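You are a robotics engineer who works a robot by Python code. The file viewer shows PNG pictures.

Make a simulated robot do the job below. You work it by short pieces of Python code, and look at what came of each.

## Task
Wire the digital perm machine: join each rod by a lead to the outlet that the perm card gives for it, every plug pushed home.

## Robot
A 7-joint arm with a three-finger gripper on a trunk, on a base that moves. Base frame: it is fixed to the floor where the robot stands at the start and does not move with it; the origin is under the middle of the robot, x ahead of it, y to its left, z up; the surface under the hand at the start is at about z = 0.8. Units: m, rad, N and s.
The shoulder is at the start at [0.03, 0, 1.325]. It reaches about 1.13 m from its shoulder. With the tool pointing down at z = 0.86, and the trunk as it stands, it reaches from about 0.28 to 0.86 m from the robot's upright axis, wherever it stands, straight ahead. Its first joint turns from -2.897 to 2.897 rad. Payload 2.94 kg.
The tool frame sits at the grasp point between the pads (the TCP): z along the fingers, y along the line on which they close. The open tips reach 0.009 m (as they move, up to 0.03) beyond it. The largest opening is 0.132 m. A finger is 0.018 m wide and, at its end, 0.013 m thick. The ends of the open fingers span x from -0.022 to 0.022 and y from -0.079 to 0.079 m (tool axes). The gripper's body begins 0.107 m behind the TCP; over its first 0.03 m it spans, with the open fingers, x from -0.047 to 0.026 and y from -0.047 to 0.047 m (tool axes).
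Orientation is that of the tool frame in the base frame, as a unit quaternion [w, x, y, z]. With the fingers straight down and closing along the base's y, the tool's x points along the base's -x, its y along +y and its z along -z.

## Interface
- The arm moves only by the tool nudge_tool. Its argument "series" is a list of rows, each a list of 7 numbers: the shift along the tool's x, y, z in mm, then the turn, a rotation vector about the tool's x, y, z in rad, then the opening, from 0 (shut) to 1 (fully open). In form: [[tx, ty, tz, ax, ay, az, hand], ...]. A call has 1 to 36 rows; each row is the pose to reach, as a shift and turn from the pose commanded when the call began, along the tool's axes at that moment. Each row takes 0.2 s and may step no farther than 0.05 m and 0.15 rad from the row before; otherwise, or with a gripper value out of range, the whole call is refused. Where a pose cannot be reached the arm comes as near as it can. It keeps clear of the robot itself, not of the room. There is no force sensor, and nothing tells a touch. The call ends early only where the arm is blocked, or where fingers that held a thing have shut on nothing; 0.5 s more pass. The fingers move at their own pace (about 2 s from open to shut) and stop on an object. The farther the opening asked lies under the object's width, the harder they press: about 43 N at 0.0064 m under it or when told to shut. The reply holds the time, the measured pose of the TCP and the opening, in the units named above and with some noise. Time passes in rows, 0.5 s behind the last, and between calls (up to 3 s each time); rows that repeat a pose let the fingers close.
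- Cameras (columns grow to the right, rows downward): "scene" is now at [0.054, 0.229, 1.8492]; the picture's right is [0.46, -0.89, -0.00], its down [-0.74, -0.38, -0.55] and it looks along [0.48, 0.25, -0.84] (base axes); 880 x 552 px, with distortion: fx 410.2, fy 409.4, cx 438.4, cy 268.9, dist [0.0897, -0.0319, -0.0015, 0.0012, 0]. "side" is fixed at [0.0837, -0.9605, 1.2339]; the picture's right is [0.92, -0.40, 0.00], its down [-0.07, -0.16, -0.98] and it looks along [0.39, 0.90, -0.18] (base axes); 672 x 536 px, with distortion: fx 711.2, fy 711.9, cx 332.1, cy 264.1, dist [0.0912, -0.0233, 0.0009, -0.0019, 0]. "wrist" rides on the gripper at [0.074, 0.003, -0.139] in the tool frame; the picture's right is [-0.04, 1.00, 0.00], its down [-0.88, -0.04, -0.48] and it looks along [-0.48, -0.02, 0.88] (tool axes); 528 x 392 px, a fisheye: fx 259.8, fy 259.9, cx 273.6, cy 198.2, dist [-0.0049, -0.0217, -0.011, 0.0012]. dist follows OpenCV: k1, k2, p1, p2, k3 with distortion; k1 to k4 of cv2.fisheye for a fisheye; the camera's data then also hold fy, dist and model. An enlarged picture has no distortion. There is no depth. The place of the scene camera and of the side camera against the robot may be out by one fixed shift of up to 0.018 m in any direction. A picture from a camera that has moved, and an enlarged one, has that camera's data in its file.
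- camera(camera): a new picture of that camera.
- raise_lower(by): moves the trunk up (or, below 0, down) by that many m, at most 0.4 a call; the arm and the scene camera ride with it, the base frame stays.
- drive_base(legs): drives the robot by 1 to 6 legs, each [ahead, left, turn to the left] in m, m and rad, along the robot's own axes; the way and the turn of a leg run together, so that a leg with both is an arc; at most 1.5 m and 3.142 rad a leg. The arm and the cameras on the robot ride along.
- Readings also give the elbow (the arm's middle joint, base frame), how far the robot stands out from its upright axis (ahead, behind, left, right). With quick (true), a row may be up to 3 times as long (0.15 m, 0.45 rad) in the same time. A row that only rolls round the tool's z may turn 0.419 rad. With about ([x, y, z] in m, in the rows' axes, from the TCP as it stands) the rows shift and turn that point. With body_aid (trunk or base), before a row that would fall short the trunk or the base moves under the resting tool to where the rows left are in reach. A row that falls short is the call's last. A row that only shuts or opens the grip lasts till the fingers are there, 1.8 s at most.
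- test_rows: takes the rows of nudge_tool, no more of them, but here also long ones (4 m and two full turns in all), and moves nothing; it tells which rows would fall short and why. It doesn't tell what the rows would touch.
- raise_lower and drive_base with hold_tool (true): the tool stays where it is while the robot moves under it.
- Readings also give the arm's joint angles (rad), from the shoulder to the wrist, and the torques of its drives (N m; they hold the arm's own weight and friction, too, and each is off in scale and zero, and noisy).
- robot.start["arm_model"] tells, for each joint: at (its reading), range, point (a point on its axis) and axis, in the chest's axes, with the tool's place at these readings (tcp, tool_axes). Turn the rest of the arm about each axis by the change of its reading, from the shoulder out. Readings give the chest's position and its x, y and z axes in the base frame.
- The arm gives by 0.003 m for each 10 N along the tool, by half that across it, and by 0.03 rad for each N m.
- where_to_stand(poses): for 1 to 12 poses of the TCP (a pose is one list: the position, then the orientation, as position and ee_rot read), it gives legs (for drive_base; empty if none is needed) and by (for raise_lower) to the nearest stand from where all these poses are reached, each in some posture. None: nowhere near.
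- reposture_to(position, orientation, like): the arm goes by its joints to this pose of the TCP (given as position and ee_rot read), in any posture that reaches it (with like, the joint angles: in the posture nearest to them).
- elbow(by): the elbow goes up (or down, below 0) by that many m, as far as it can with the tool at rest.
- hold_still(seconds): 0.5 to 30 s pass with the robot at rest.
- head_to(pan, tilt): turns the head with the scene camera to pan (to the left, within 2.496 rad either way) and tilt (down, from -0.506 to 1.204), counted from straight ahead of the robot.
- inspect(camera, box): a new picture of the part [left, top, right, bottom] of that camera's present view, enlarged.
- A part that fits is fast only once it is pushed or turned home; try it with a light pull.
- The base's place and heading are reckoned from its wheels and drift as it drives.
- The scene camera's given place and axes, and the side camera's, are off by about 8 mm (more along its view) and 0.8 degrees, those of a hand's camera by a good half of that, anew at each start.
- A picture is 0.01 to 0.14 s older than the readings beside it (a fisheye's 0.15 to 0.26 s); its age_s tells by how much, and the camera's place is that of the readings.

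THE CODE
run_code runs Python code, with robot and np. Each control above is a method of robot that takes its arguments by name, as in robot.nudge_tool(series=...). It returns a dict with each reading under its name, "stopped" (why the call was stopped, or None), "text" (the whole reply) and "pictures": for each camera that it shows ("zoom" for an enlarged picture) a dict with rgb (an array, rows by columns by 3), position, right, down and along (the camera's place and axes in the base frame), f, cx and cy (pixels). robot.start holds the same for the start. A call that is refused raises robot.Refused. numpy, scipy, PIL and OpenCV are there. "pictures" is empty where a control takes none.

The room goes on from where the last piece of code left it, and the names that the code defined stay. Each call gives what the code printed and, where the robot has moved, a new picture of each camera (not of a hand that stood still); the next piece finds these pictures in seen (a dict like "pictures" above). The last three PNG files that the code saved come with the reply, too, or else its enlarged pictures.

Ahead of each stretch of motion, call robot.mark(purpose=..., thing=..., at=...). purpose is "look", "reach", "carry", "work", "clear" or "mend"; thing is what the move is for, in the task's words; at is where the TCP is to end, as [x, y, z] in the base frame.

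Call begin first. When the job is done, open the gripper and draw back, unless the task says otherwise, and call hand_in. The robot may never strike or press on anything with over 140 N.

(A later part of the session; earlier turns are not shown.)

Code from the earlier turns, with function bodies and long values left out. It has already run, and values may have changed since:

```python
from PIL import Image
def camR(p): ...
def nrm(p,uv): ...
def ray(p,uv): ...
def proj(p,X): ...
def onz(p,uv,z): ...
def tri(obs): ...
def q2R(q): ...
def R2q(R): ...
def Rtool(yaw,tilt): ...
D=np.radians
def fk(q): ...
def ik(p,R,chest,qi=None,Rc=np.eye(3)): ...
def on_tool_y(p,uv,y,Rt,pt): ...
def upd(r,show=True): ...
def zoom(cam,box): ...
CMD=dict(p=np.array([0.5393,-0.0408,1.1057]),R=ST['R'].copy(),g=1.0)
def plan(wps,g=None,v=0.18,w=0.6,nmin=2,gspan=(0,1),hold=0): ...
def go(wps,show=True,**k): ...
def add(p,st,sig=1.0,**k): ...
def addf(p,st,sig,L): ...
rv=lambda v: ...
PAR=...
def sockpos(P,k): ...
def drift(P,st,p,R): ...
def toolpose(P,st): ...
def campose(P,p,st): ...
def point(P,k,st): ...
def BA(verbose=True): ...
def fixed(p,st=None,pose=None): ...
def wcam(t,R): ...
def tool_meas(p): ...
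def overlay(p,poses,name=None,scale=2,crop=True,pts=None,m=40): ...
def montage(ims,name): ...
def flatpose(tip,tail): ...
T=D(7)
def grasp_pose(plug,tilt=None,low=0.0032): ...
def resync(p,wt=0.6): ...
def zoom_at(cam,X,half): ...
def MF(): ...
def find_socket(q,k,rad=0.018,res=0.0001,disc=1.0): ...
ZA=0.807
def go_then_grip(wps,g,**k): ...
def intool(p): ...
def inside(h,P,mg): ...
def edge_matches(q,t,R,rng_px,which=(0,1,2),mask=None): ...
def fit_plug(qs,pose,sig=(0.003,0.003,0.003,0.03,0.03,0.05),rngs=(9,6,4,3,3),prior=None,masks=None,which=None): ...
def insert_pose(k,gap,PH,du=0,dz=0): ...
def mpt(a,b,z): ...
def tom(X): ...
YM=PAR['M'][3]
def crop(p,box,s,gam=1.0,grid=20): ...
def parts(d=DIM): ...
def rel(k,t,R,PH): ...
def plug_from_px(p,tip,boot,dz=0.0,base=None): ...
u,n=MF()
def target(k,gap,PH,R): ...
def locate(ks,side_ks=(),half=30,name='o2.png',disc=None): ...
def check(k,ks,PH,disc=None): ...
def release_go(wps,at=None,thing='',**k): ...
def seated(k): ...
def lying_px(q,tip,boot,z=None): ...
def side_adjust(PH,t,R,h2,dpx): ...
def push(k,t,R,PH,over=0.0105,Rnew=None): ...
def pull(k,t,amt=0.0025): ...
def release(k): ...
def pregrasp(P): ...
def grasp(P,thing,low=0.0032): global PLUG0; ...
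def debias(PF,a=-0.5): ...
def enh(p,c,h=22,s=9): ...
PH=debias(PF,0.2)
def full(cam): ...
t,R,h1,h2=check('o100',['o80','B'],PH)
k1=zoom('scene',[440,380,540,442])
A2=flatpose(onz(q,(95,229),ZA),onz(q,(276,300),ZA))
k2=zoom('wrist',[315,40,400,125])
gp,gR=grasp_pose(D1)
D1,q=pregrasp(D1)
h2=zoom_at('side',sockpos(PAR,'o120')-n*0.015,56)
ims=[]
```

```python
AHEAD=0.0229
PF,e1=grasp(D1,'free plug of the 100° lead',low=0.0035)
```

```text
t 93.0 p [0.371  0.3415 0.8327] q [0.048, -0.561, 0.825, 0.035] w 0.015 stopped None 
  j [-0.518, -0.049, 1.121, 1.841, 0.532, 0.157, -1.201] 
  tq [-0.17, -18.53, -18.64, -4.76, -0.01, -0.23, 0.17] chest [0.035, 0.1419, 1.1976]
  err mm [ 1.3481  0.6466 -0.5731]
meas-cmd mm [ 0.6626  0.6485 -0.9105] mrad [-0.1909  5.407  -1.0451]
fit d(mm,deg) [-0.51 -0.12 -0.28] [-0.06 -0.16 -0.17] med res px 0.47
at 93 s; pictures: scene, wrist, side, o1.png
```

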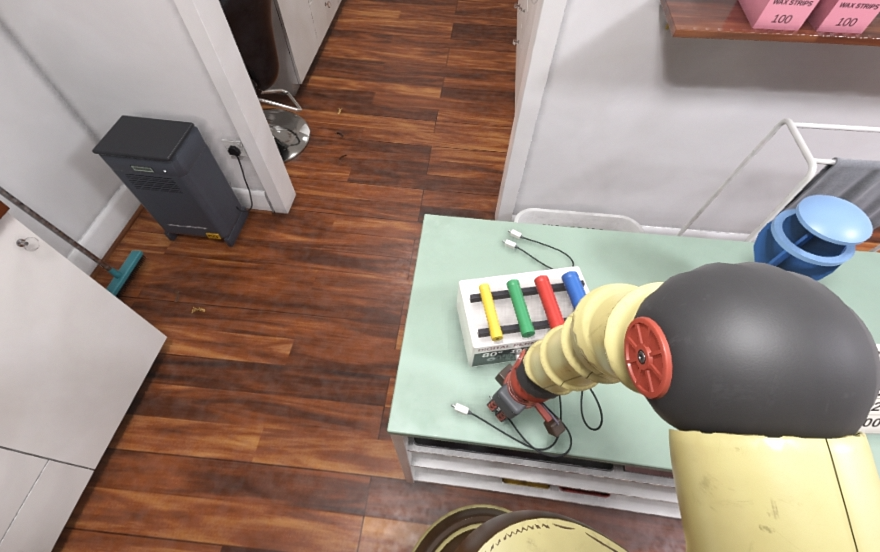

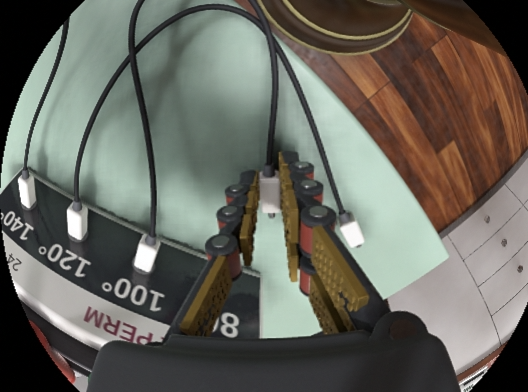

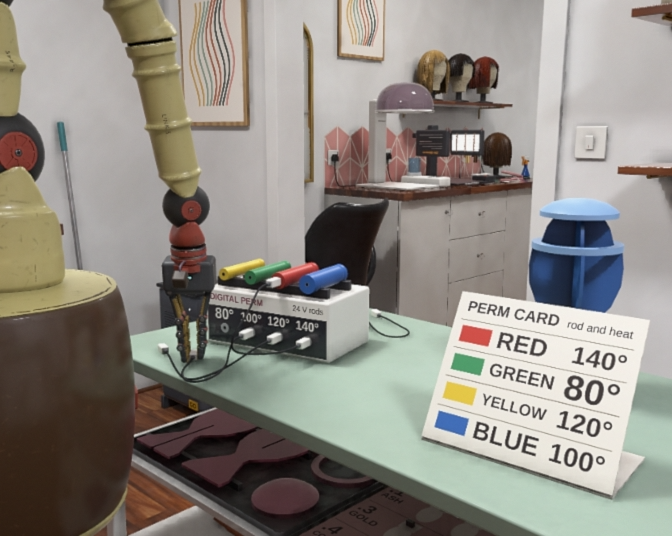

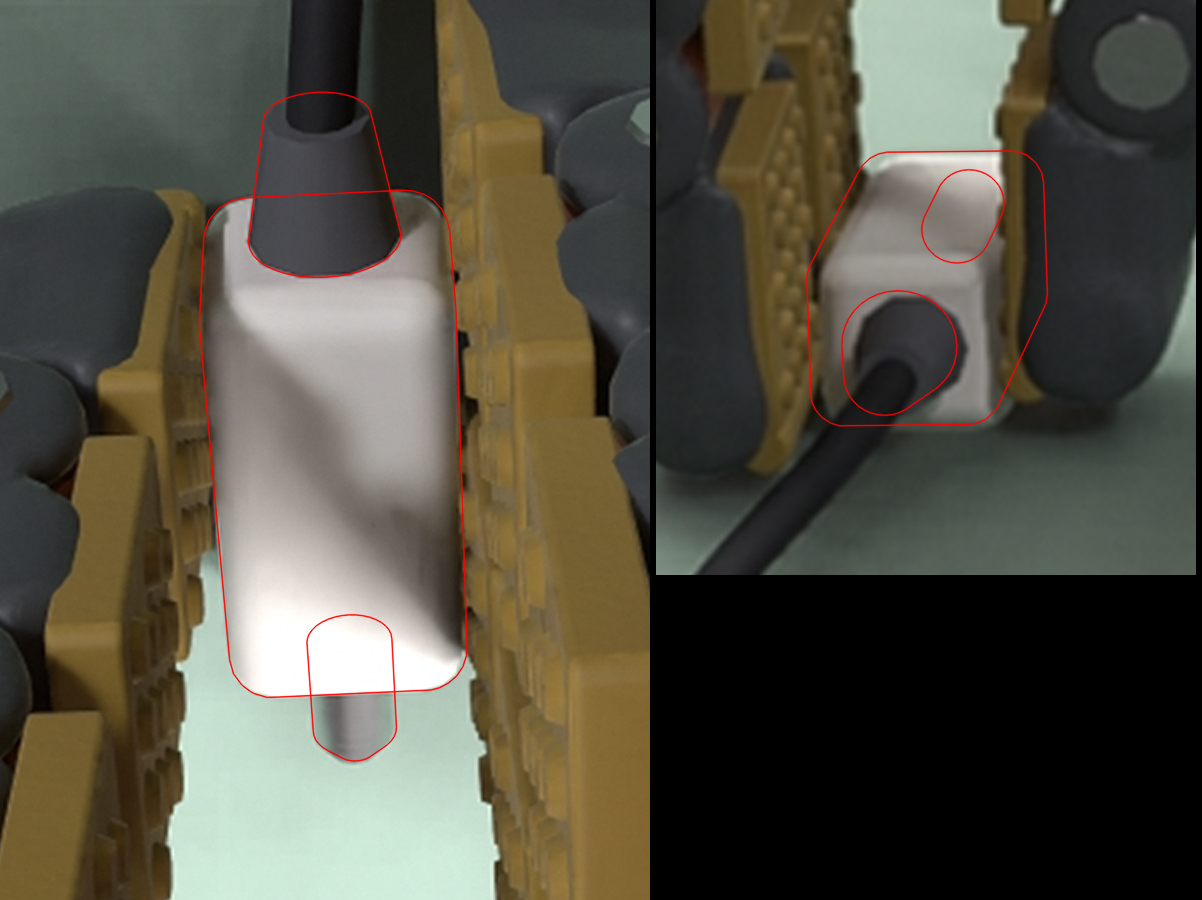

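```python
PH=debias(PF,0.2); ip,iR=insert_pose('B',0.016,PH)
robot.mark(purpose='carry',thing='plug to the blue rod',at=[float(x) for x in ip])
r=go([(mpt(0.008,-0.092,0.93),Rtool(D(60),T)),(mpt(0.07,-0.07,1.02),Rtool(D(42),T)),(mpt(0.165,-0.055,1.022),iR),(mpt(0.194,-0.044,0.992),iR),(ip,iR)],v=0.13,hold=2)
t,R,h1,h2=check('B',['o80','Y','G','B'],PH)
```

```text
t 96.7 p [0.5312 0.2211 0.9739] q [0.054, -0.317, 0.947, 0.019] w 0.0143 stopped None 
  j [-0.138, 0.099, 0.562, 1.927, 0.133, 0.454, -0.625] 
  tq [0.23, -23.46, -20.09, -8.94, 0.23, -0.07, 0.07] chest [0.0362, 0.1421, 1.2003]
  rows 18 err mm [-1.113  -0.8252 -1.7345] rot mrad [-2.3117  4.3181  1.2615]
locate res [ 0.1 -0.4  0.1 -0.1  0.   0.1 -0.3  0.3] vs reading [ 0.3 -0.3  0.6 -0.1  0.2  0.6]
  vs cmd u,n,z [-0.31 -0.28 -1.02] mrad [-1.   4.5  1.7]
pin tip rel socket u,n,z mm [-0.42 -7.39 -1.16] plug roll,pitch,yaw deg [0.11 0.24 0.1 ]
at 97 s; pictures: scene, wrist, side, o1.png
```

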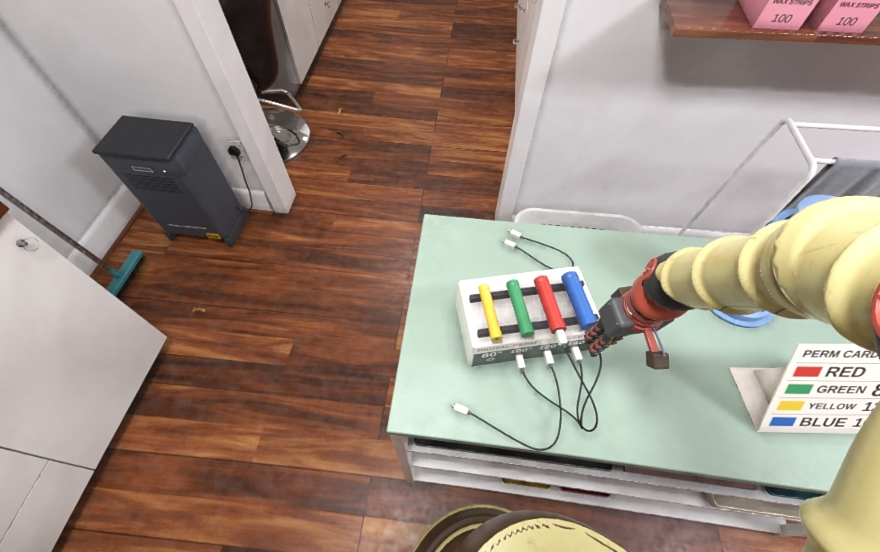

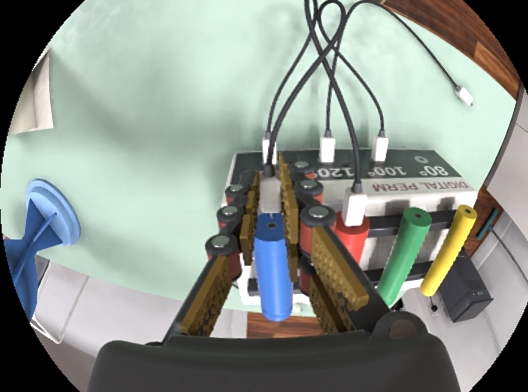

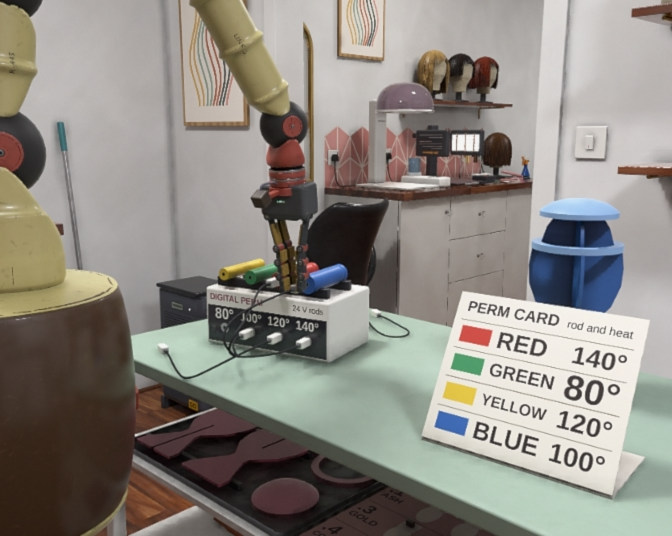

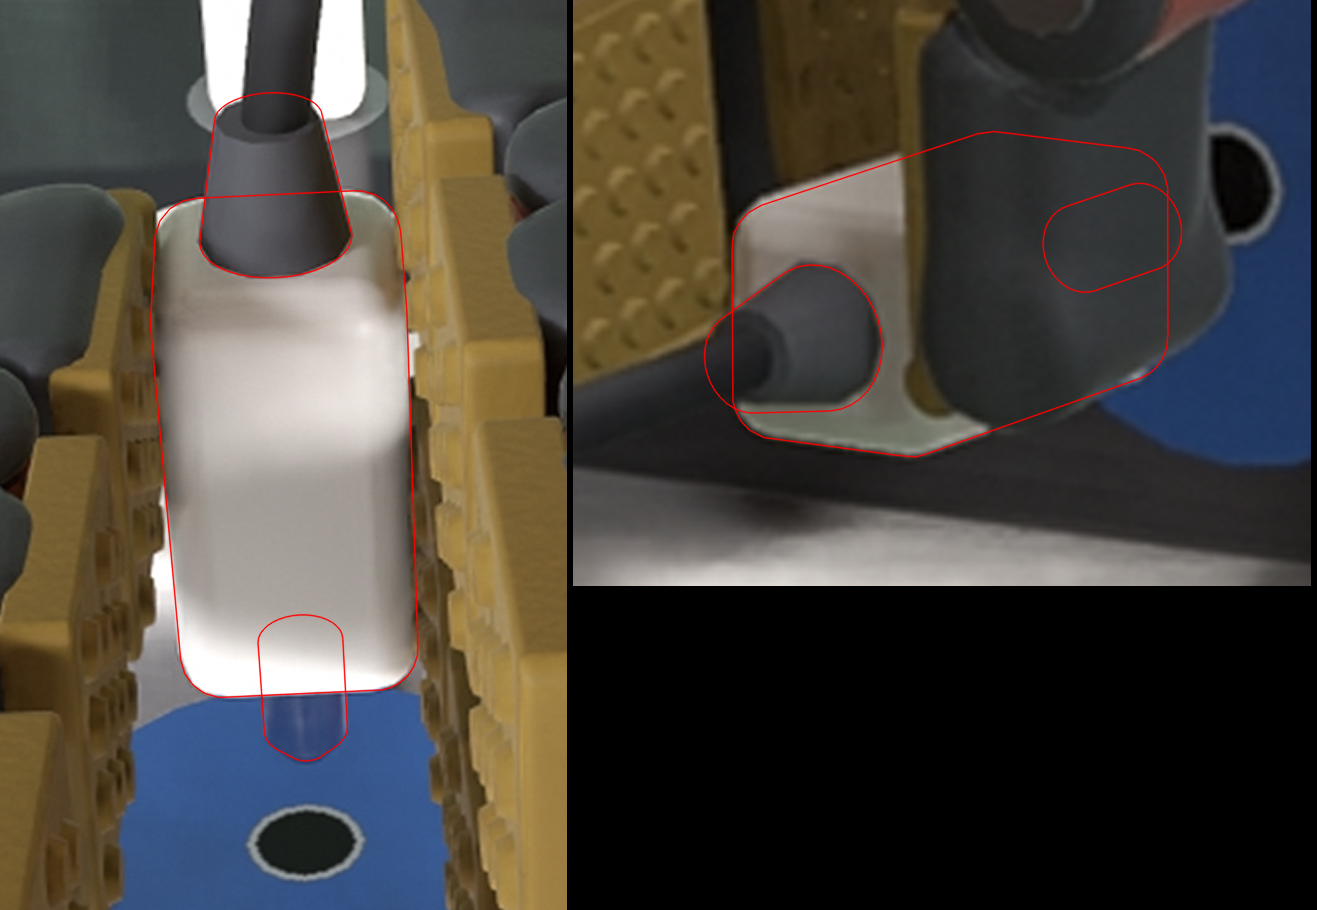

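```python
PH=side_adjust(PH,t,R,h2,(0,-3/5))
r=push('B',t,R,PH)
t,R,h1,h2=check('B',['o80','Y','G'],PH)
```

```text
along ray mm -0.21393490038876747 left px [ 0.2404 -0.1205]
t 98.8 p [0.5464 0.231  0.9748] q [0.045, -0.317, 0.947, 0.018] w 0.0143 stopped None 
  j [-0.162, 0.15, 0.543, 1.869, 0.106, 0.499, -0.574] 
  tq [-5.69, -27.25, -27.74, -19.44, 1.94, -5.46, 0.04] chest [0.0332, 0.1384, 1.1981]
  rows 10 err mm [-7.3975 -6.8435 -0.8088] rot mrad [-8.9119 16.2392 -0.2277]
locate res [-0.2  1.1  0.5 -0.5  0.1  0. ] vs reading [-0.1  0.5  0.5  1.1 -0.5 -0.3]
  vs cmd u,n,z [-0.16 -9.79  0.29] mrad [-6.9 15.3 -1.3]
pin tip rel socket u,n,z mm [-0.21  9.27 -0.27] plug roll,pitch,yaw deg [0.32 1.18 0.02]
at 99 s; pictures: scene, wrist, side, o1.png
```

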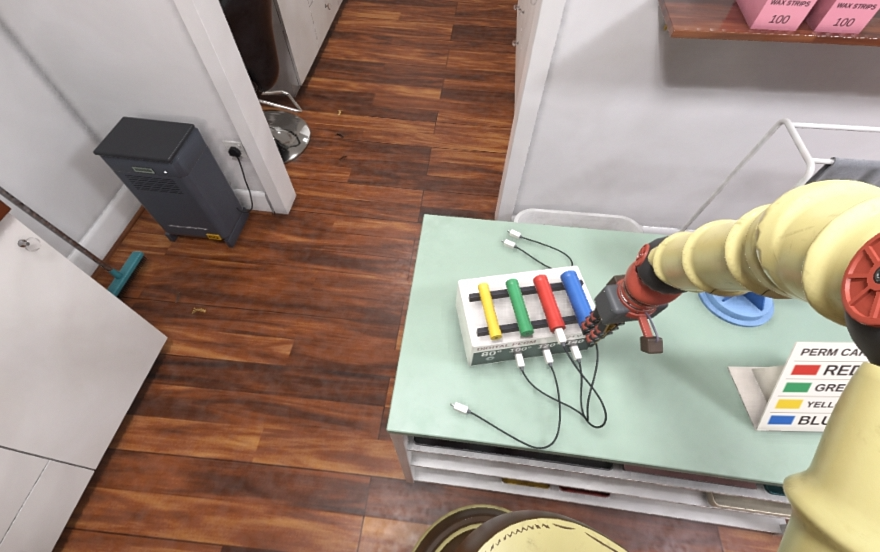

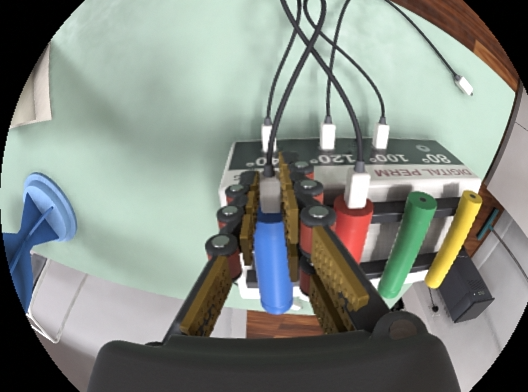

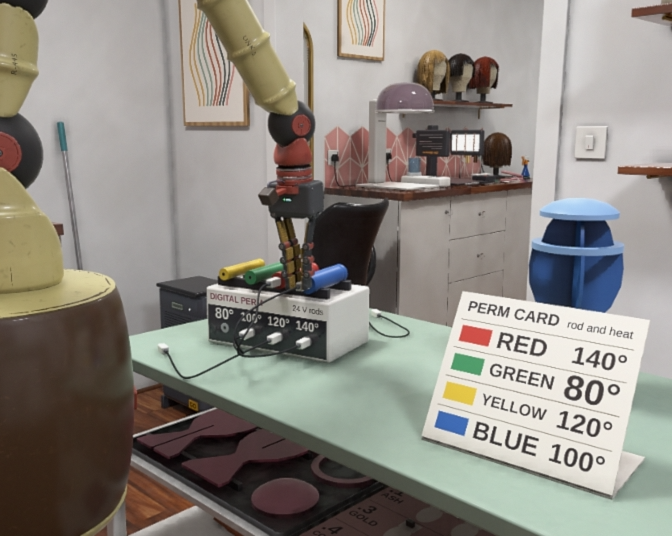

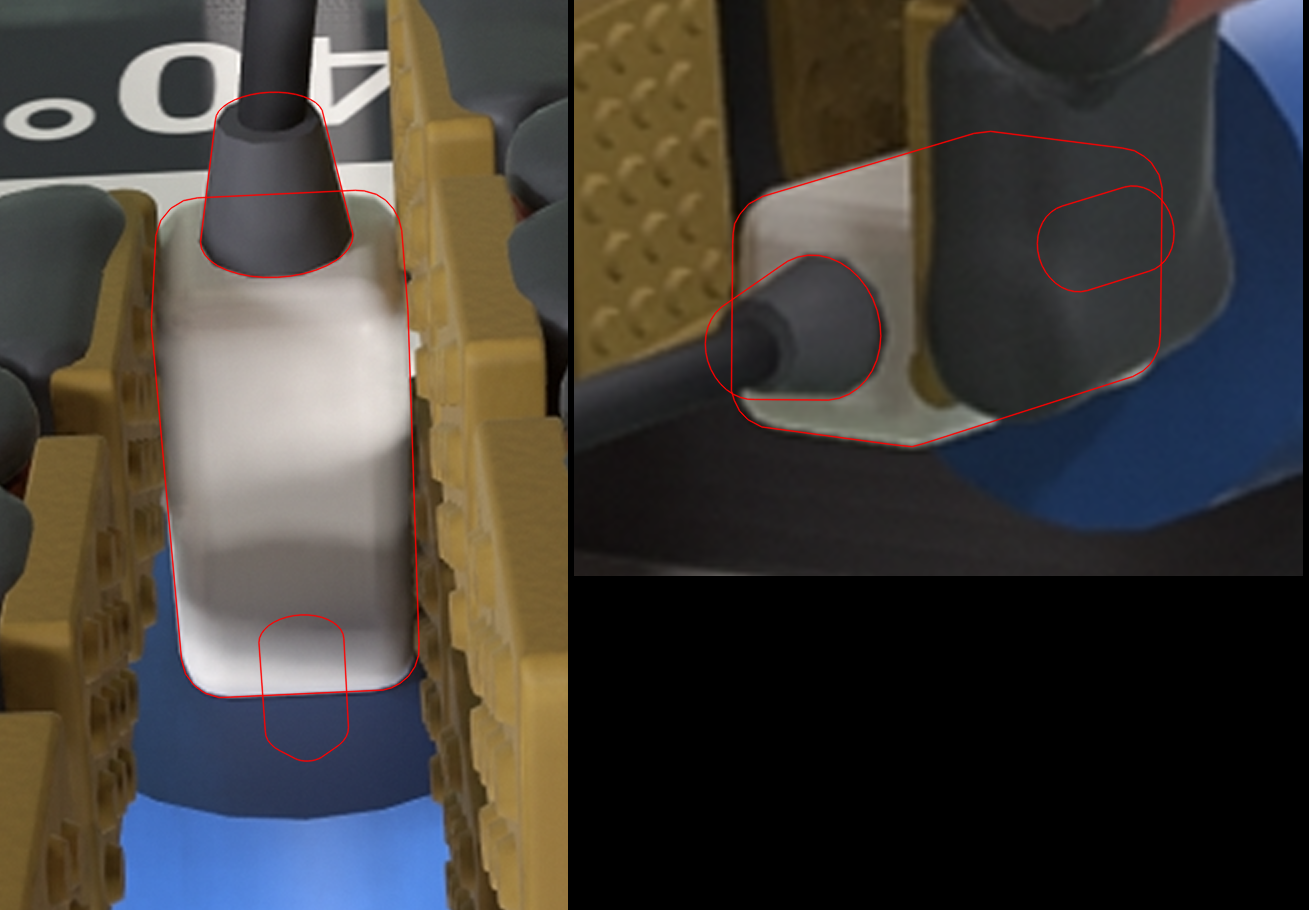

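```python
r=pull('B',t)
t,R,h1,h2=check('B',['o80','Y','G'],PH)
k1=zoom('scene',[485,215,595,283]); Image.fromarray(k1['rgb']).save('o2.png')
k3=zoom('scene',[440,320,640,460]); Image.fromarray(k3['rgb']).save('o3.png')
```

```text
t 100.0 p [0.5446 0.2321 0.975 ] q [0.056, -0.318, 0.946, 0.02] w 0.0143 stopped None 
  j [-0.152, 0.122, 0.555, 1.895, 0.131, 0.464, -0.609] 
  tq [1.17, -25.39, -20.5, -8.03, -0.61, 0.99, 0.39] chest [0.0393, 0.1426, 1.1988]
  rows 4 err mm [ 0.6429  1.6133 -0.6088] rot mrad [ 1.784  -3.47    2.0843]
locate res [-0.1 -1.7 -0.3  0.5  0.2  0.7] vs reading [ 0.3  0.1  0.4 -0.5  0.8 -0.1]
  vs cmd u,n,z [ 0.03  2.08 -0.04] mrad [ 0.7 -2.7  1.2]
pin tip rel socket u,n,z mm [0.02 9.36 0.05] plug roll,pitch,yaw deg [0.05 0.09 0.17]
at 100 s; pictures: scene, wrist, side, o1.png, o2.png, o3.png
```

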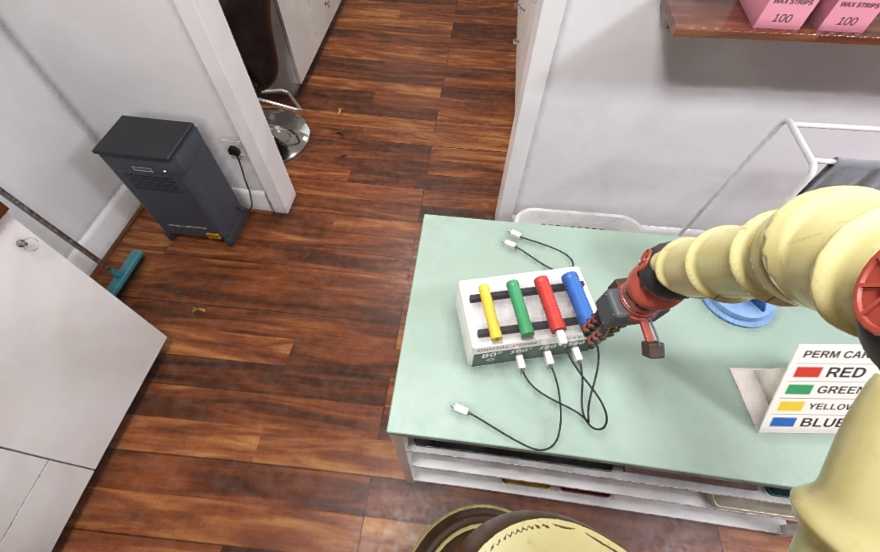

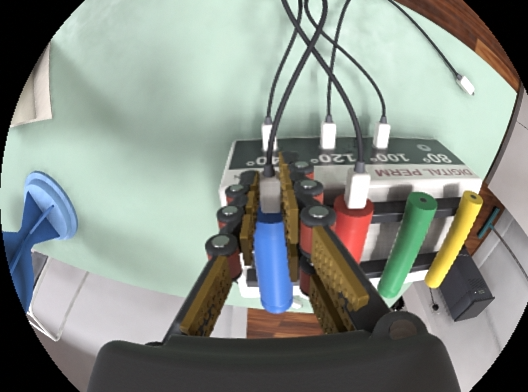

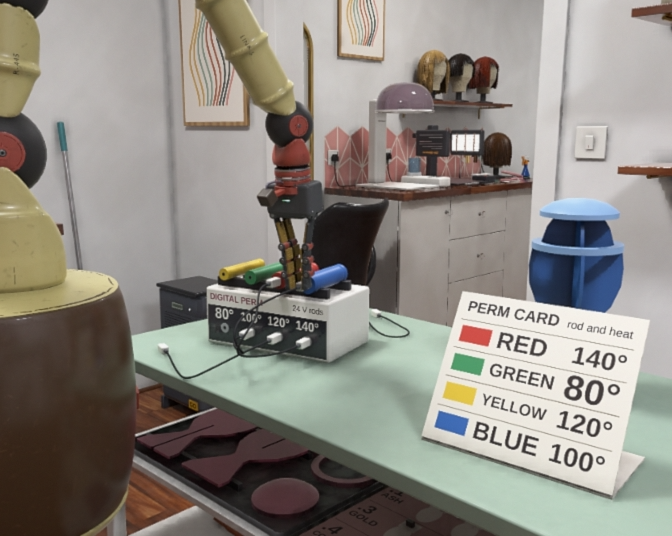

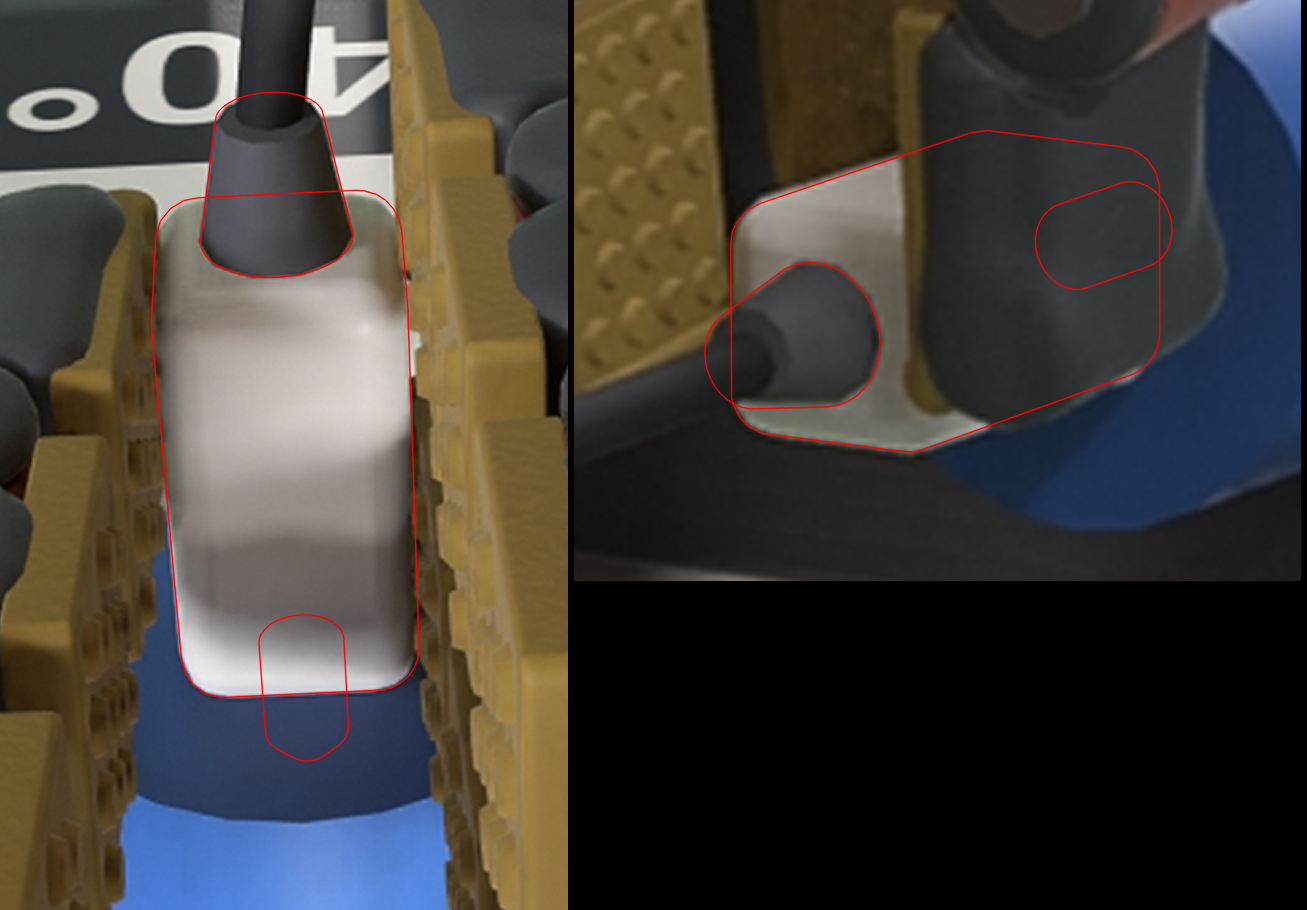

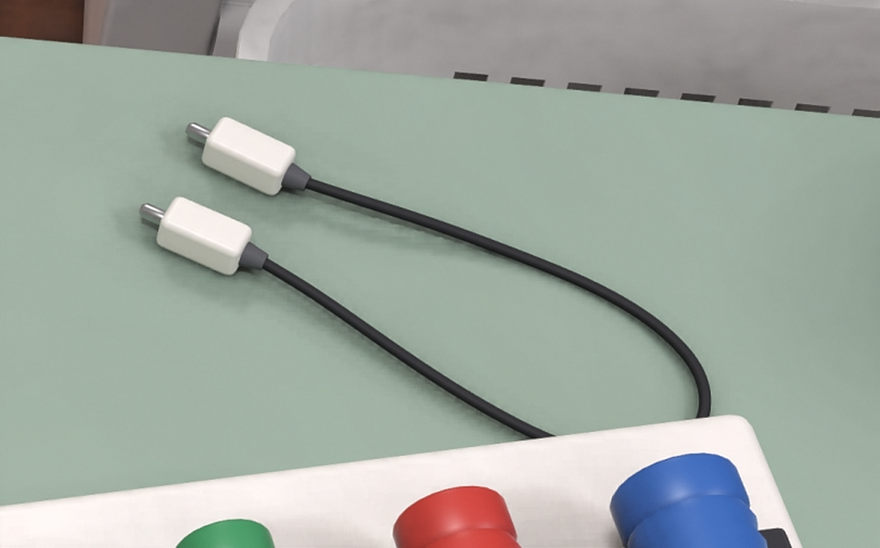

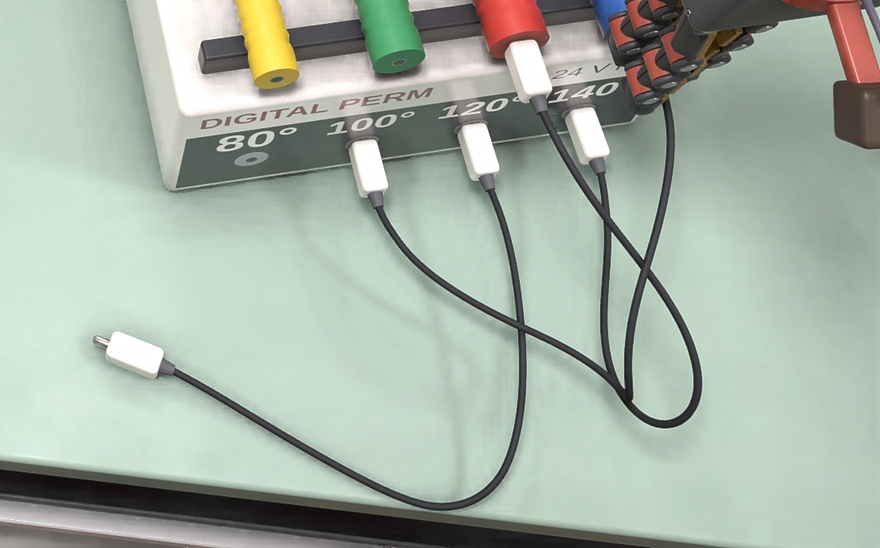

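```python
q=fixed(k1); C2=flatpose(onz(q,(140,209),ZA),onz(q,(266,262),ZA)); print(C2[0],tom(C2[0]),onz(q,(266,262),ZA)-PAR['C2t'])
gp,gR=grasp_pose(C2)
wps=[(mpt(0.195,-0.032,1.025),CMD['R']),(mpt(0.17,0.15,1.045),Rtool(D(62),T)),(mpt(0.143,0.315,0.97),gR),(gp+[0,0,0.052],gR),(gp+[0,0,0.026],gR)]
carryC=[(mpt(0.125,0.322,0.94),Rtool(D(86),T)),(mpt(0.03,0.28,1.075),Rtool(D(70),T)),(mpt(-0.10,0.215,1.10),Rtool(D(52),T)),(mpt(-0.14,0.10,1.10),Rtool(D(42),T)),(mpt(-0.135,-0.015,1.09),Rtool(YM,T))]
print(robot.test_rows(series=plan(wps+[(gp,gR)]+carryC,v=0.23,w=0.7)[0][:36])['text'])
release('B')
robot.mark(purpose='reach',thing='first plug of the fourth lead',at=[float(x) for x in gp])
r=go(wps,v=0.18,hold=1)
C2,q=pregrasp(C2)
h2=zoom_at('side',sockpos(PAR,'B')-n*0.015,56); montage([overlay(fixed(h2),[seated('R'),seated('B')],scale=3,m=100)],'o2.png')
```

```text
[0.7993 0.5088 0.807 ] [0.125  0.3435 0.807 ] [ 0.0006 -0.0033  0.0003]
every row is in reach
t 105.0 p [0.799  0.4833 0.8624] q [0.045, -0.7, 0.712, 0.043] w 0.0288 stopped None 
  j [-0.396, 1.059, 0.246, 0.848, 0.141, 0.935, -1.239] 
  tq [-0.34, -46.21, -26.6, -11.92, 0.23, -0.07, 0.13] chest [0.0401, 0.1448, 1.1987]
  rows 17 err mm [0.0536 1.0985 2.8236] rot mrad [ 2.2995 -1.8021 -3.4515]
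meas-cmd mm [0.2325 0.3744 3.5476] mrad [ 2.335  -1.2797 -3.9988]
fit d(mm,deg) [ 1.05 -1.31 -0.  ] [-0.   -0.   -0.84] med res px 0.25
at 105 s; pictures: scene, wrist, side, o1.png, o2.png
```

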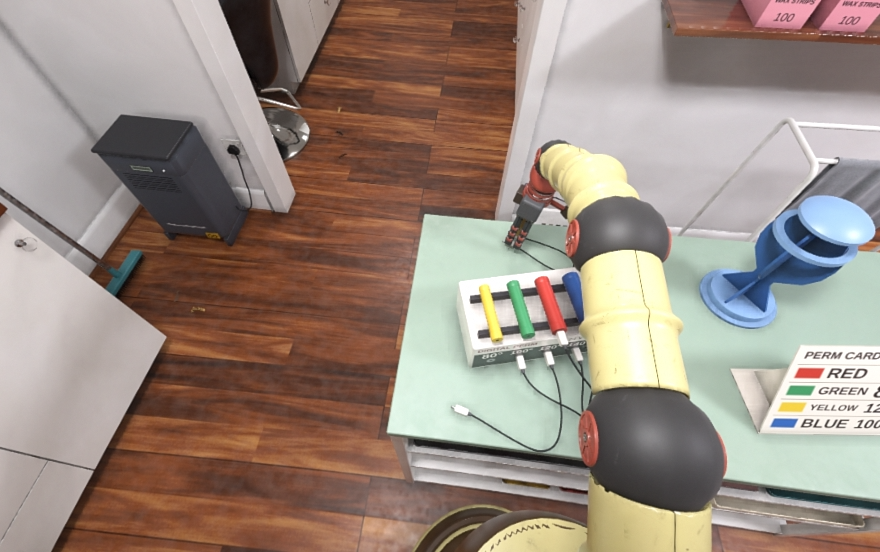

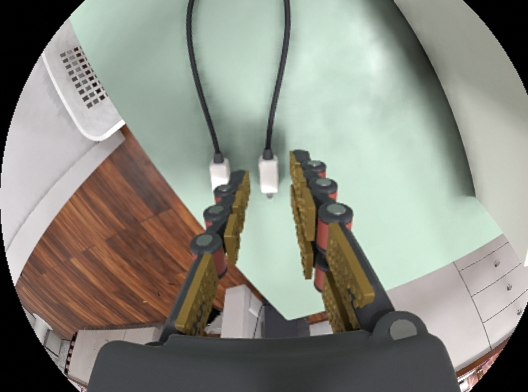

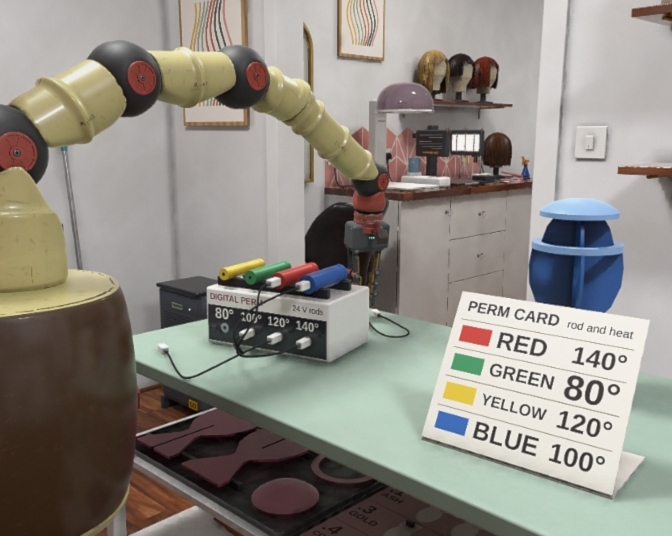

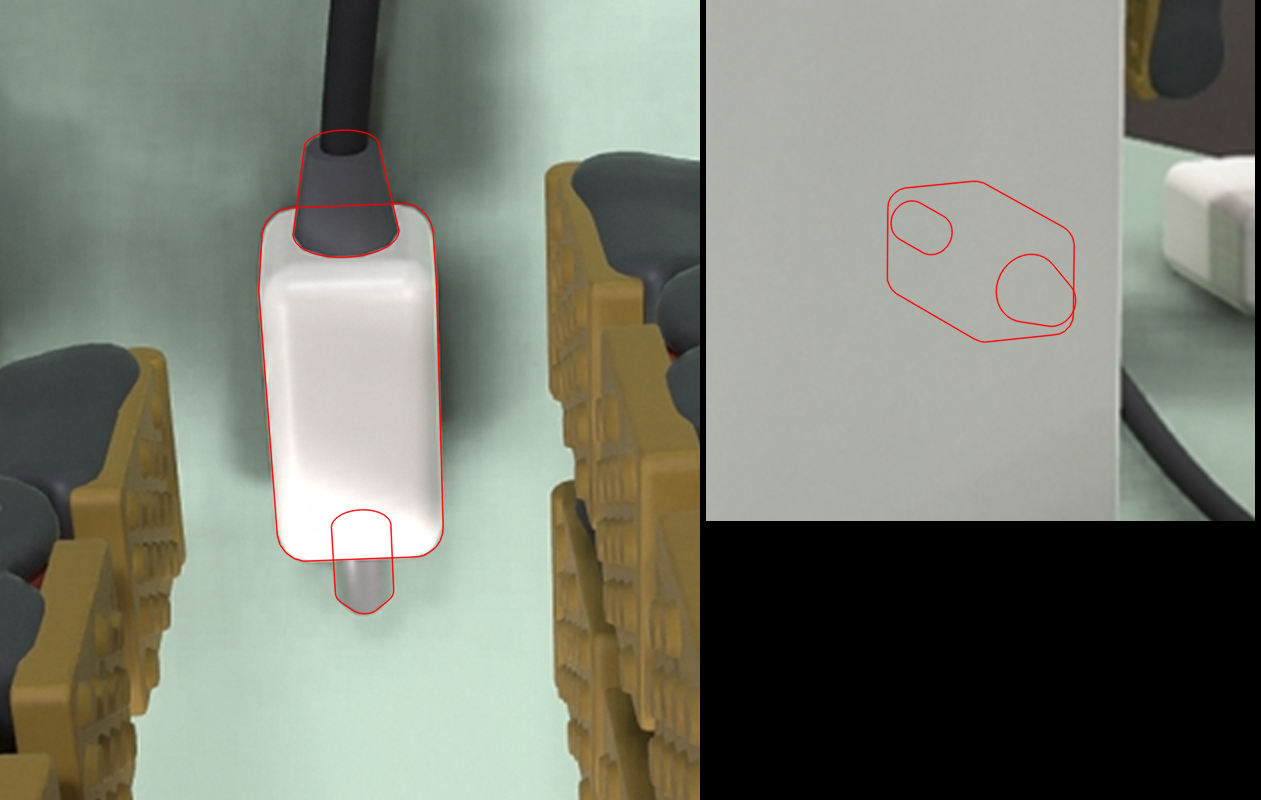

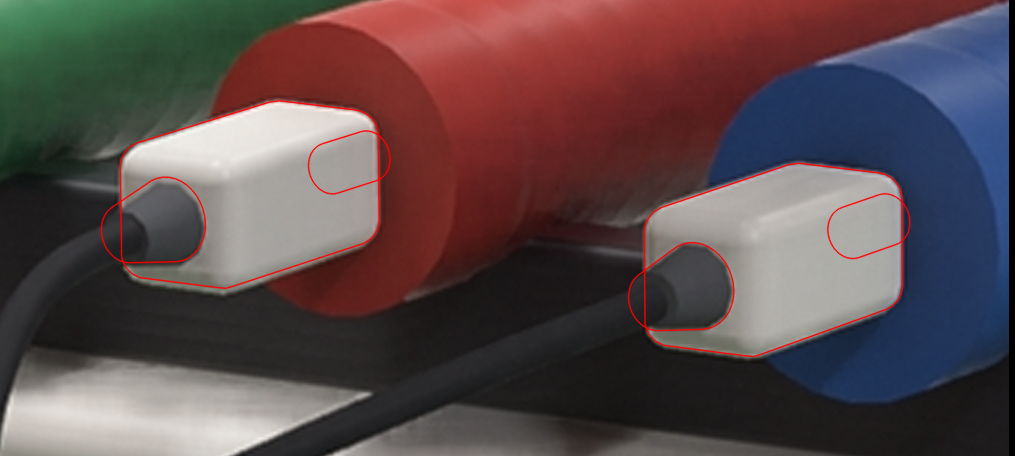

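```python
fit_plug([q],C2,sig=(0.005,0.005,0.004,0.001,0.001,0.08),which=[(0,2)])
d2=zoom_at('side',C2[0]+[0.02,0,0.01],56)
thumb=np.array([[0.009,-0.0144,0.02],[0.009,-0.0144,0.030],[-0.009,-0.0144,0.030],[-0.009,-0.0274,0.030],[0.009,-0.0274,0.030],[0.009,-0.0144,0.030]])@CMD['R'].T+CMD['p']
qq=fixed(k1); C1=flatpose(onz(qq,(187,128),ZA),onz(qq,(309,183),ZA)); C1=(C1[0]+[0.0013,0.001,0],C1[1])
montage([overlay(fixed(d2),[C1],scale=5,m=100,pts=[thumb])],'o1.png')
```

```text
fit d(mm,deg) [ 0.14 -0.01 -0.24] [-0.   -0.    0.02] med res px 0.26
at 105 s; pictures: o1.png
```

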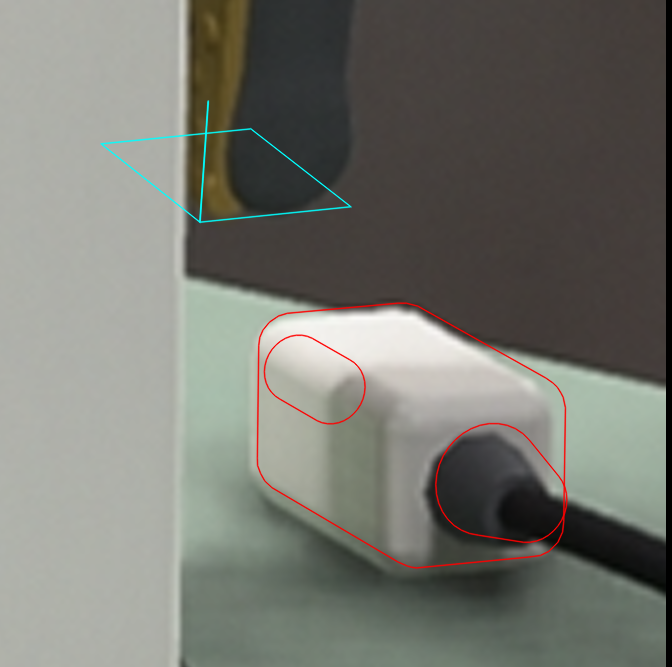

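```python
CMD['p']=CMD['p']+[0,0,0.0005]; q=fixed(q,pose=wcam(CMD['p'],CMD['R']))
C2=fit_plug([q],C2,sig=(0.005,0.005,0.00005,0.001,0.001,0.08),which=[(0,2)])
AHEAD=0.0231
PF,e1=grasp(C2,'first plug of the fourth lead',low=0.0033)
print(robot.test_rows(series=plan(carryC,v=0.13)[0])['text'])
```

```text
fit d(mm,deg) [ 0.29 -0.01  0.  ] [-0.   -0.    0.01] med res px 0.26
t 107.1 p [0.7999 0.4821 0.8314] q [0.043, -0.696, 0.715, 0.042] w 0.0155 stopped None 
  j [-0.396, 1.127, 0.213, 0.836, 0.14, 0.916, -1.229] 
  tq [-0.23, -46.09, -27.17, -12.45, 0.28, 0.08, 0.13] chest [0.0402, 0.1448, 1.1987]
  err mm [-0.2188 -1.2188 -2.0781]
meas-cmd mm [-0.0891 -0.6207 -0.9868] mrad [-1.5749  1.3581 -0.0296]
fit d(mm,deg) [ 1.71 -0.16  0.34] [-0.04 -0.32 -0.02] med res px 0.51
every row is in reach
at 107 s; pictures: scene, wrist, side, o1.png
```

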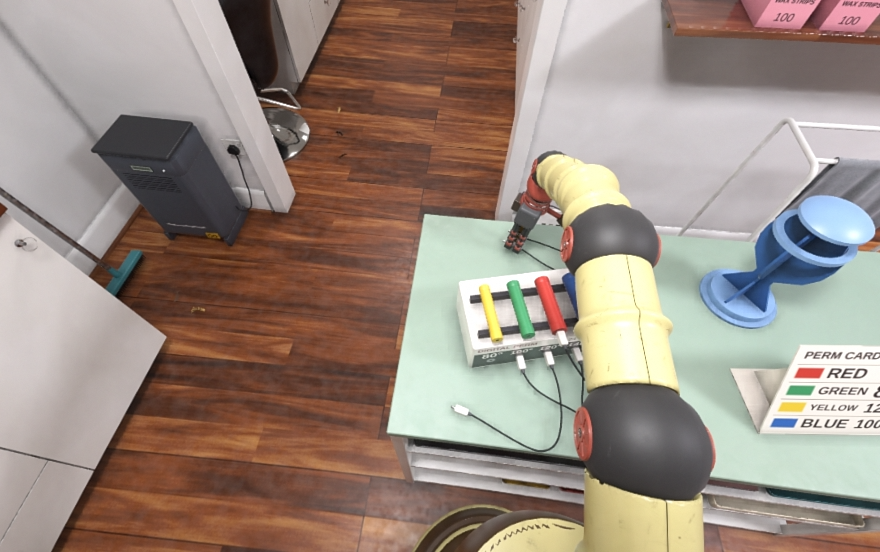

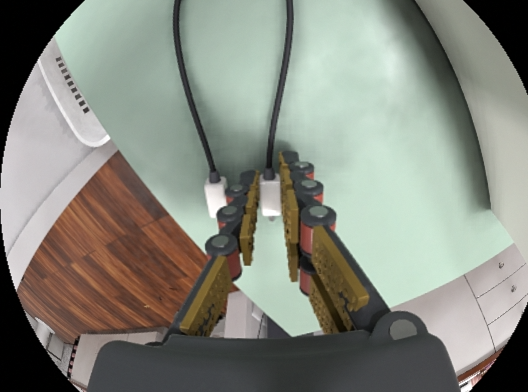

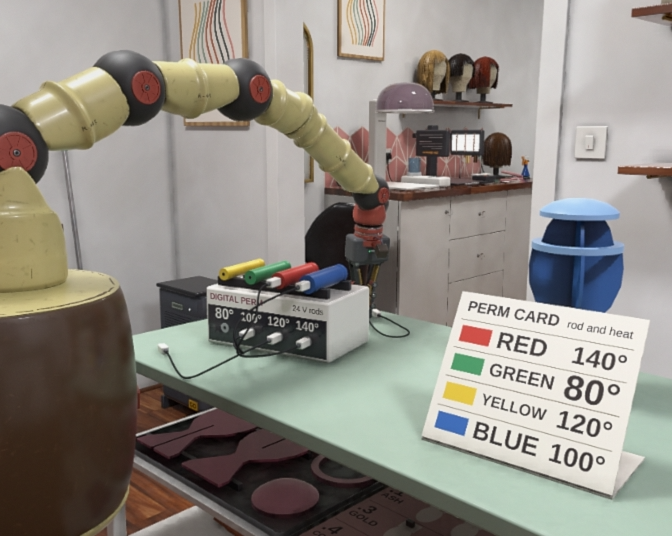

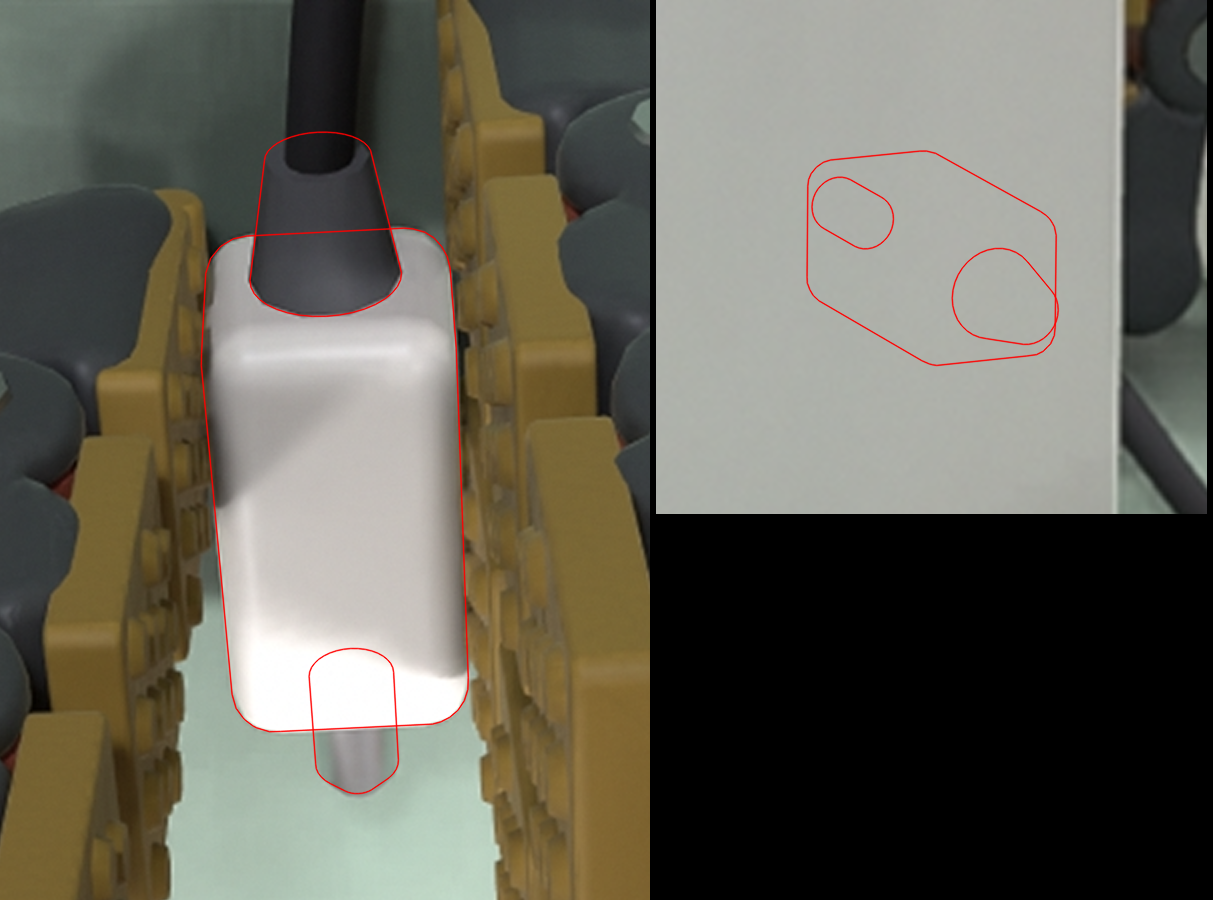

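```python
PH=debias(PF,0.0); ip,iR=insert_pose('o80',0.016,PH)
robot.mark(purpose='carry',thing='plug to the 80° outlet',at=[float(x) for x in ip])
r=go(carryC,v=0.125,hold=1)
k1=zoom('scene',[380,240,540,440]); e1=zoom('wrist',[230,155,318,243])
montage([k1['rgb'],overlay(intool(e1),[PH],scale=1,crop=False)],'o1.png')
```

```text
t 113.5 p [0.3553 0.5008 1.0891] q [0.057, -0.316, 0.947, 0.019] w 0.0155 stopped None 
  j [-0.906, -0.058, 0.415, 1.988, -0.047, 0.675, 0.295] 
  tq [-0.25, -20.19, -18.92, -10.95, -0.04, -0.34, 0.1] chest [0.0346, 0.1434, 1.1991]
  rows 29 err mm [-1.175  -1.5693 -0.9   ] rot mrad [-1.2001  1.5382  2.1263]
at 114 s; pictures: scene, wrist, side, o1.png
```

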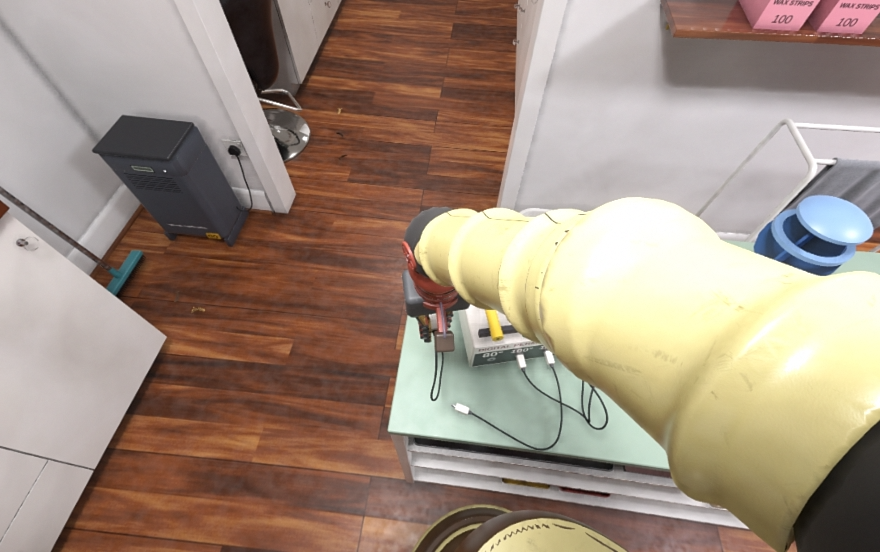

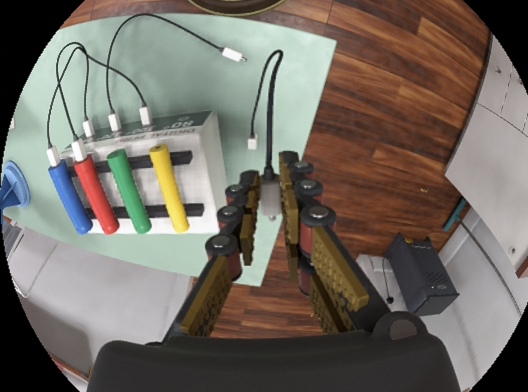

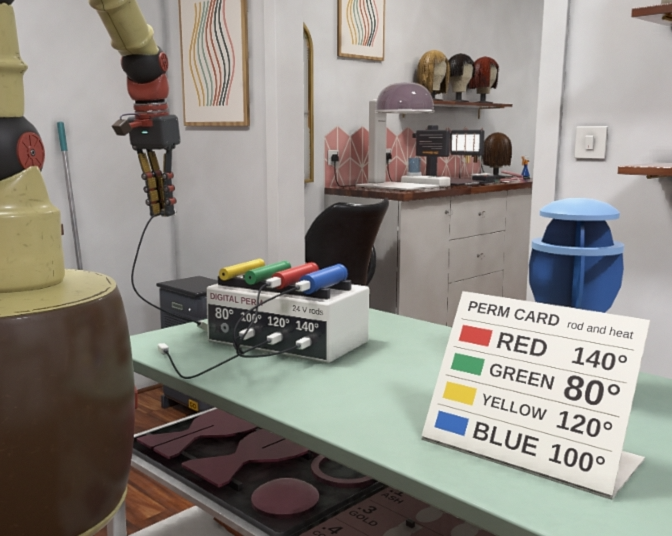

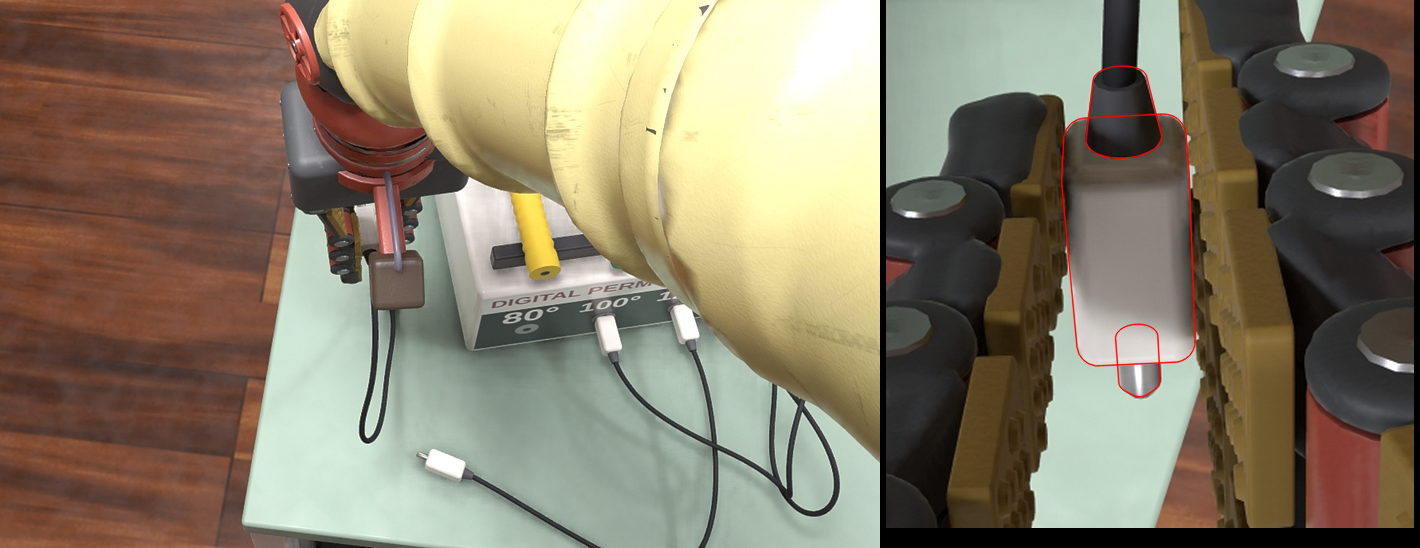

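```python
print(tom(onz(full('wrist'),(252,143),0.812)))
r=go([(mpt(-0.135,-0.055,1.02),iR),(mpt(-0.09,-0.068,0.92),iR),(mpt(-0.02,-0.056,0.873),iR),(ip,iR)],v=0.11,hold=2)
t,R,h1,h2=check('o80',['o80'],PH)
k1=zoom('scene',[400,310,520,420]); Image.fromarray(k1['rgb']).save('o2.png')
```

```text
[-0.1017  0.0616  0.812 ]
t 117.6 p [0.4161 0.3762 0.8627] q [0.057, -0.316, 0.947, 0.019] w 0.0155 stopped None 
  j [-0.583, 0.204, 0.71, 1.984, 0.072, 0.119, -0.134] 
  tq [-0.73, -23.34, -18.26, -5.08, 0.1, -0.3, 0.07] chest [0.0362, 0.1428, 1.1992]
  rows 17 err mm [ 2.3561 -0.5996 -2.4431] rot mrad [ 1.5415 -3.2795  1.7696]
locate res [0.2 0.1] vs reading [-0.   0.6  0.2  0.1 -0.1  0.1]
  vs cmd u,n,z [ 1.7   0.97 -2.31] mrad [ 1.9 -4.   3.3]
pin tip rel socket u,n,z mm [ 1.6  -5.92 -2.15] plug roll,pitch,yaw deg [-0.05 -0.25  0.19]
at 118 s; pictures: scene, wrist, side, o1.png, o2.png
```

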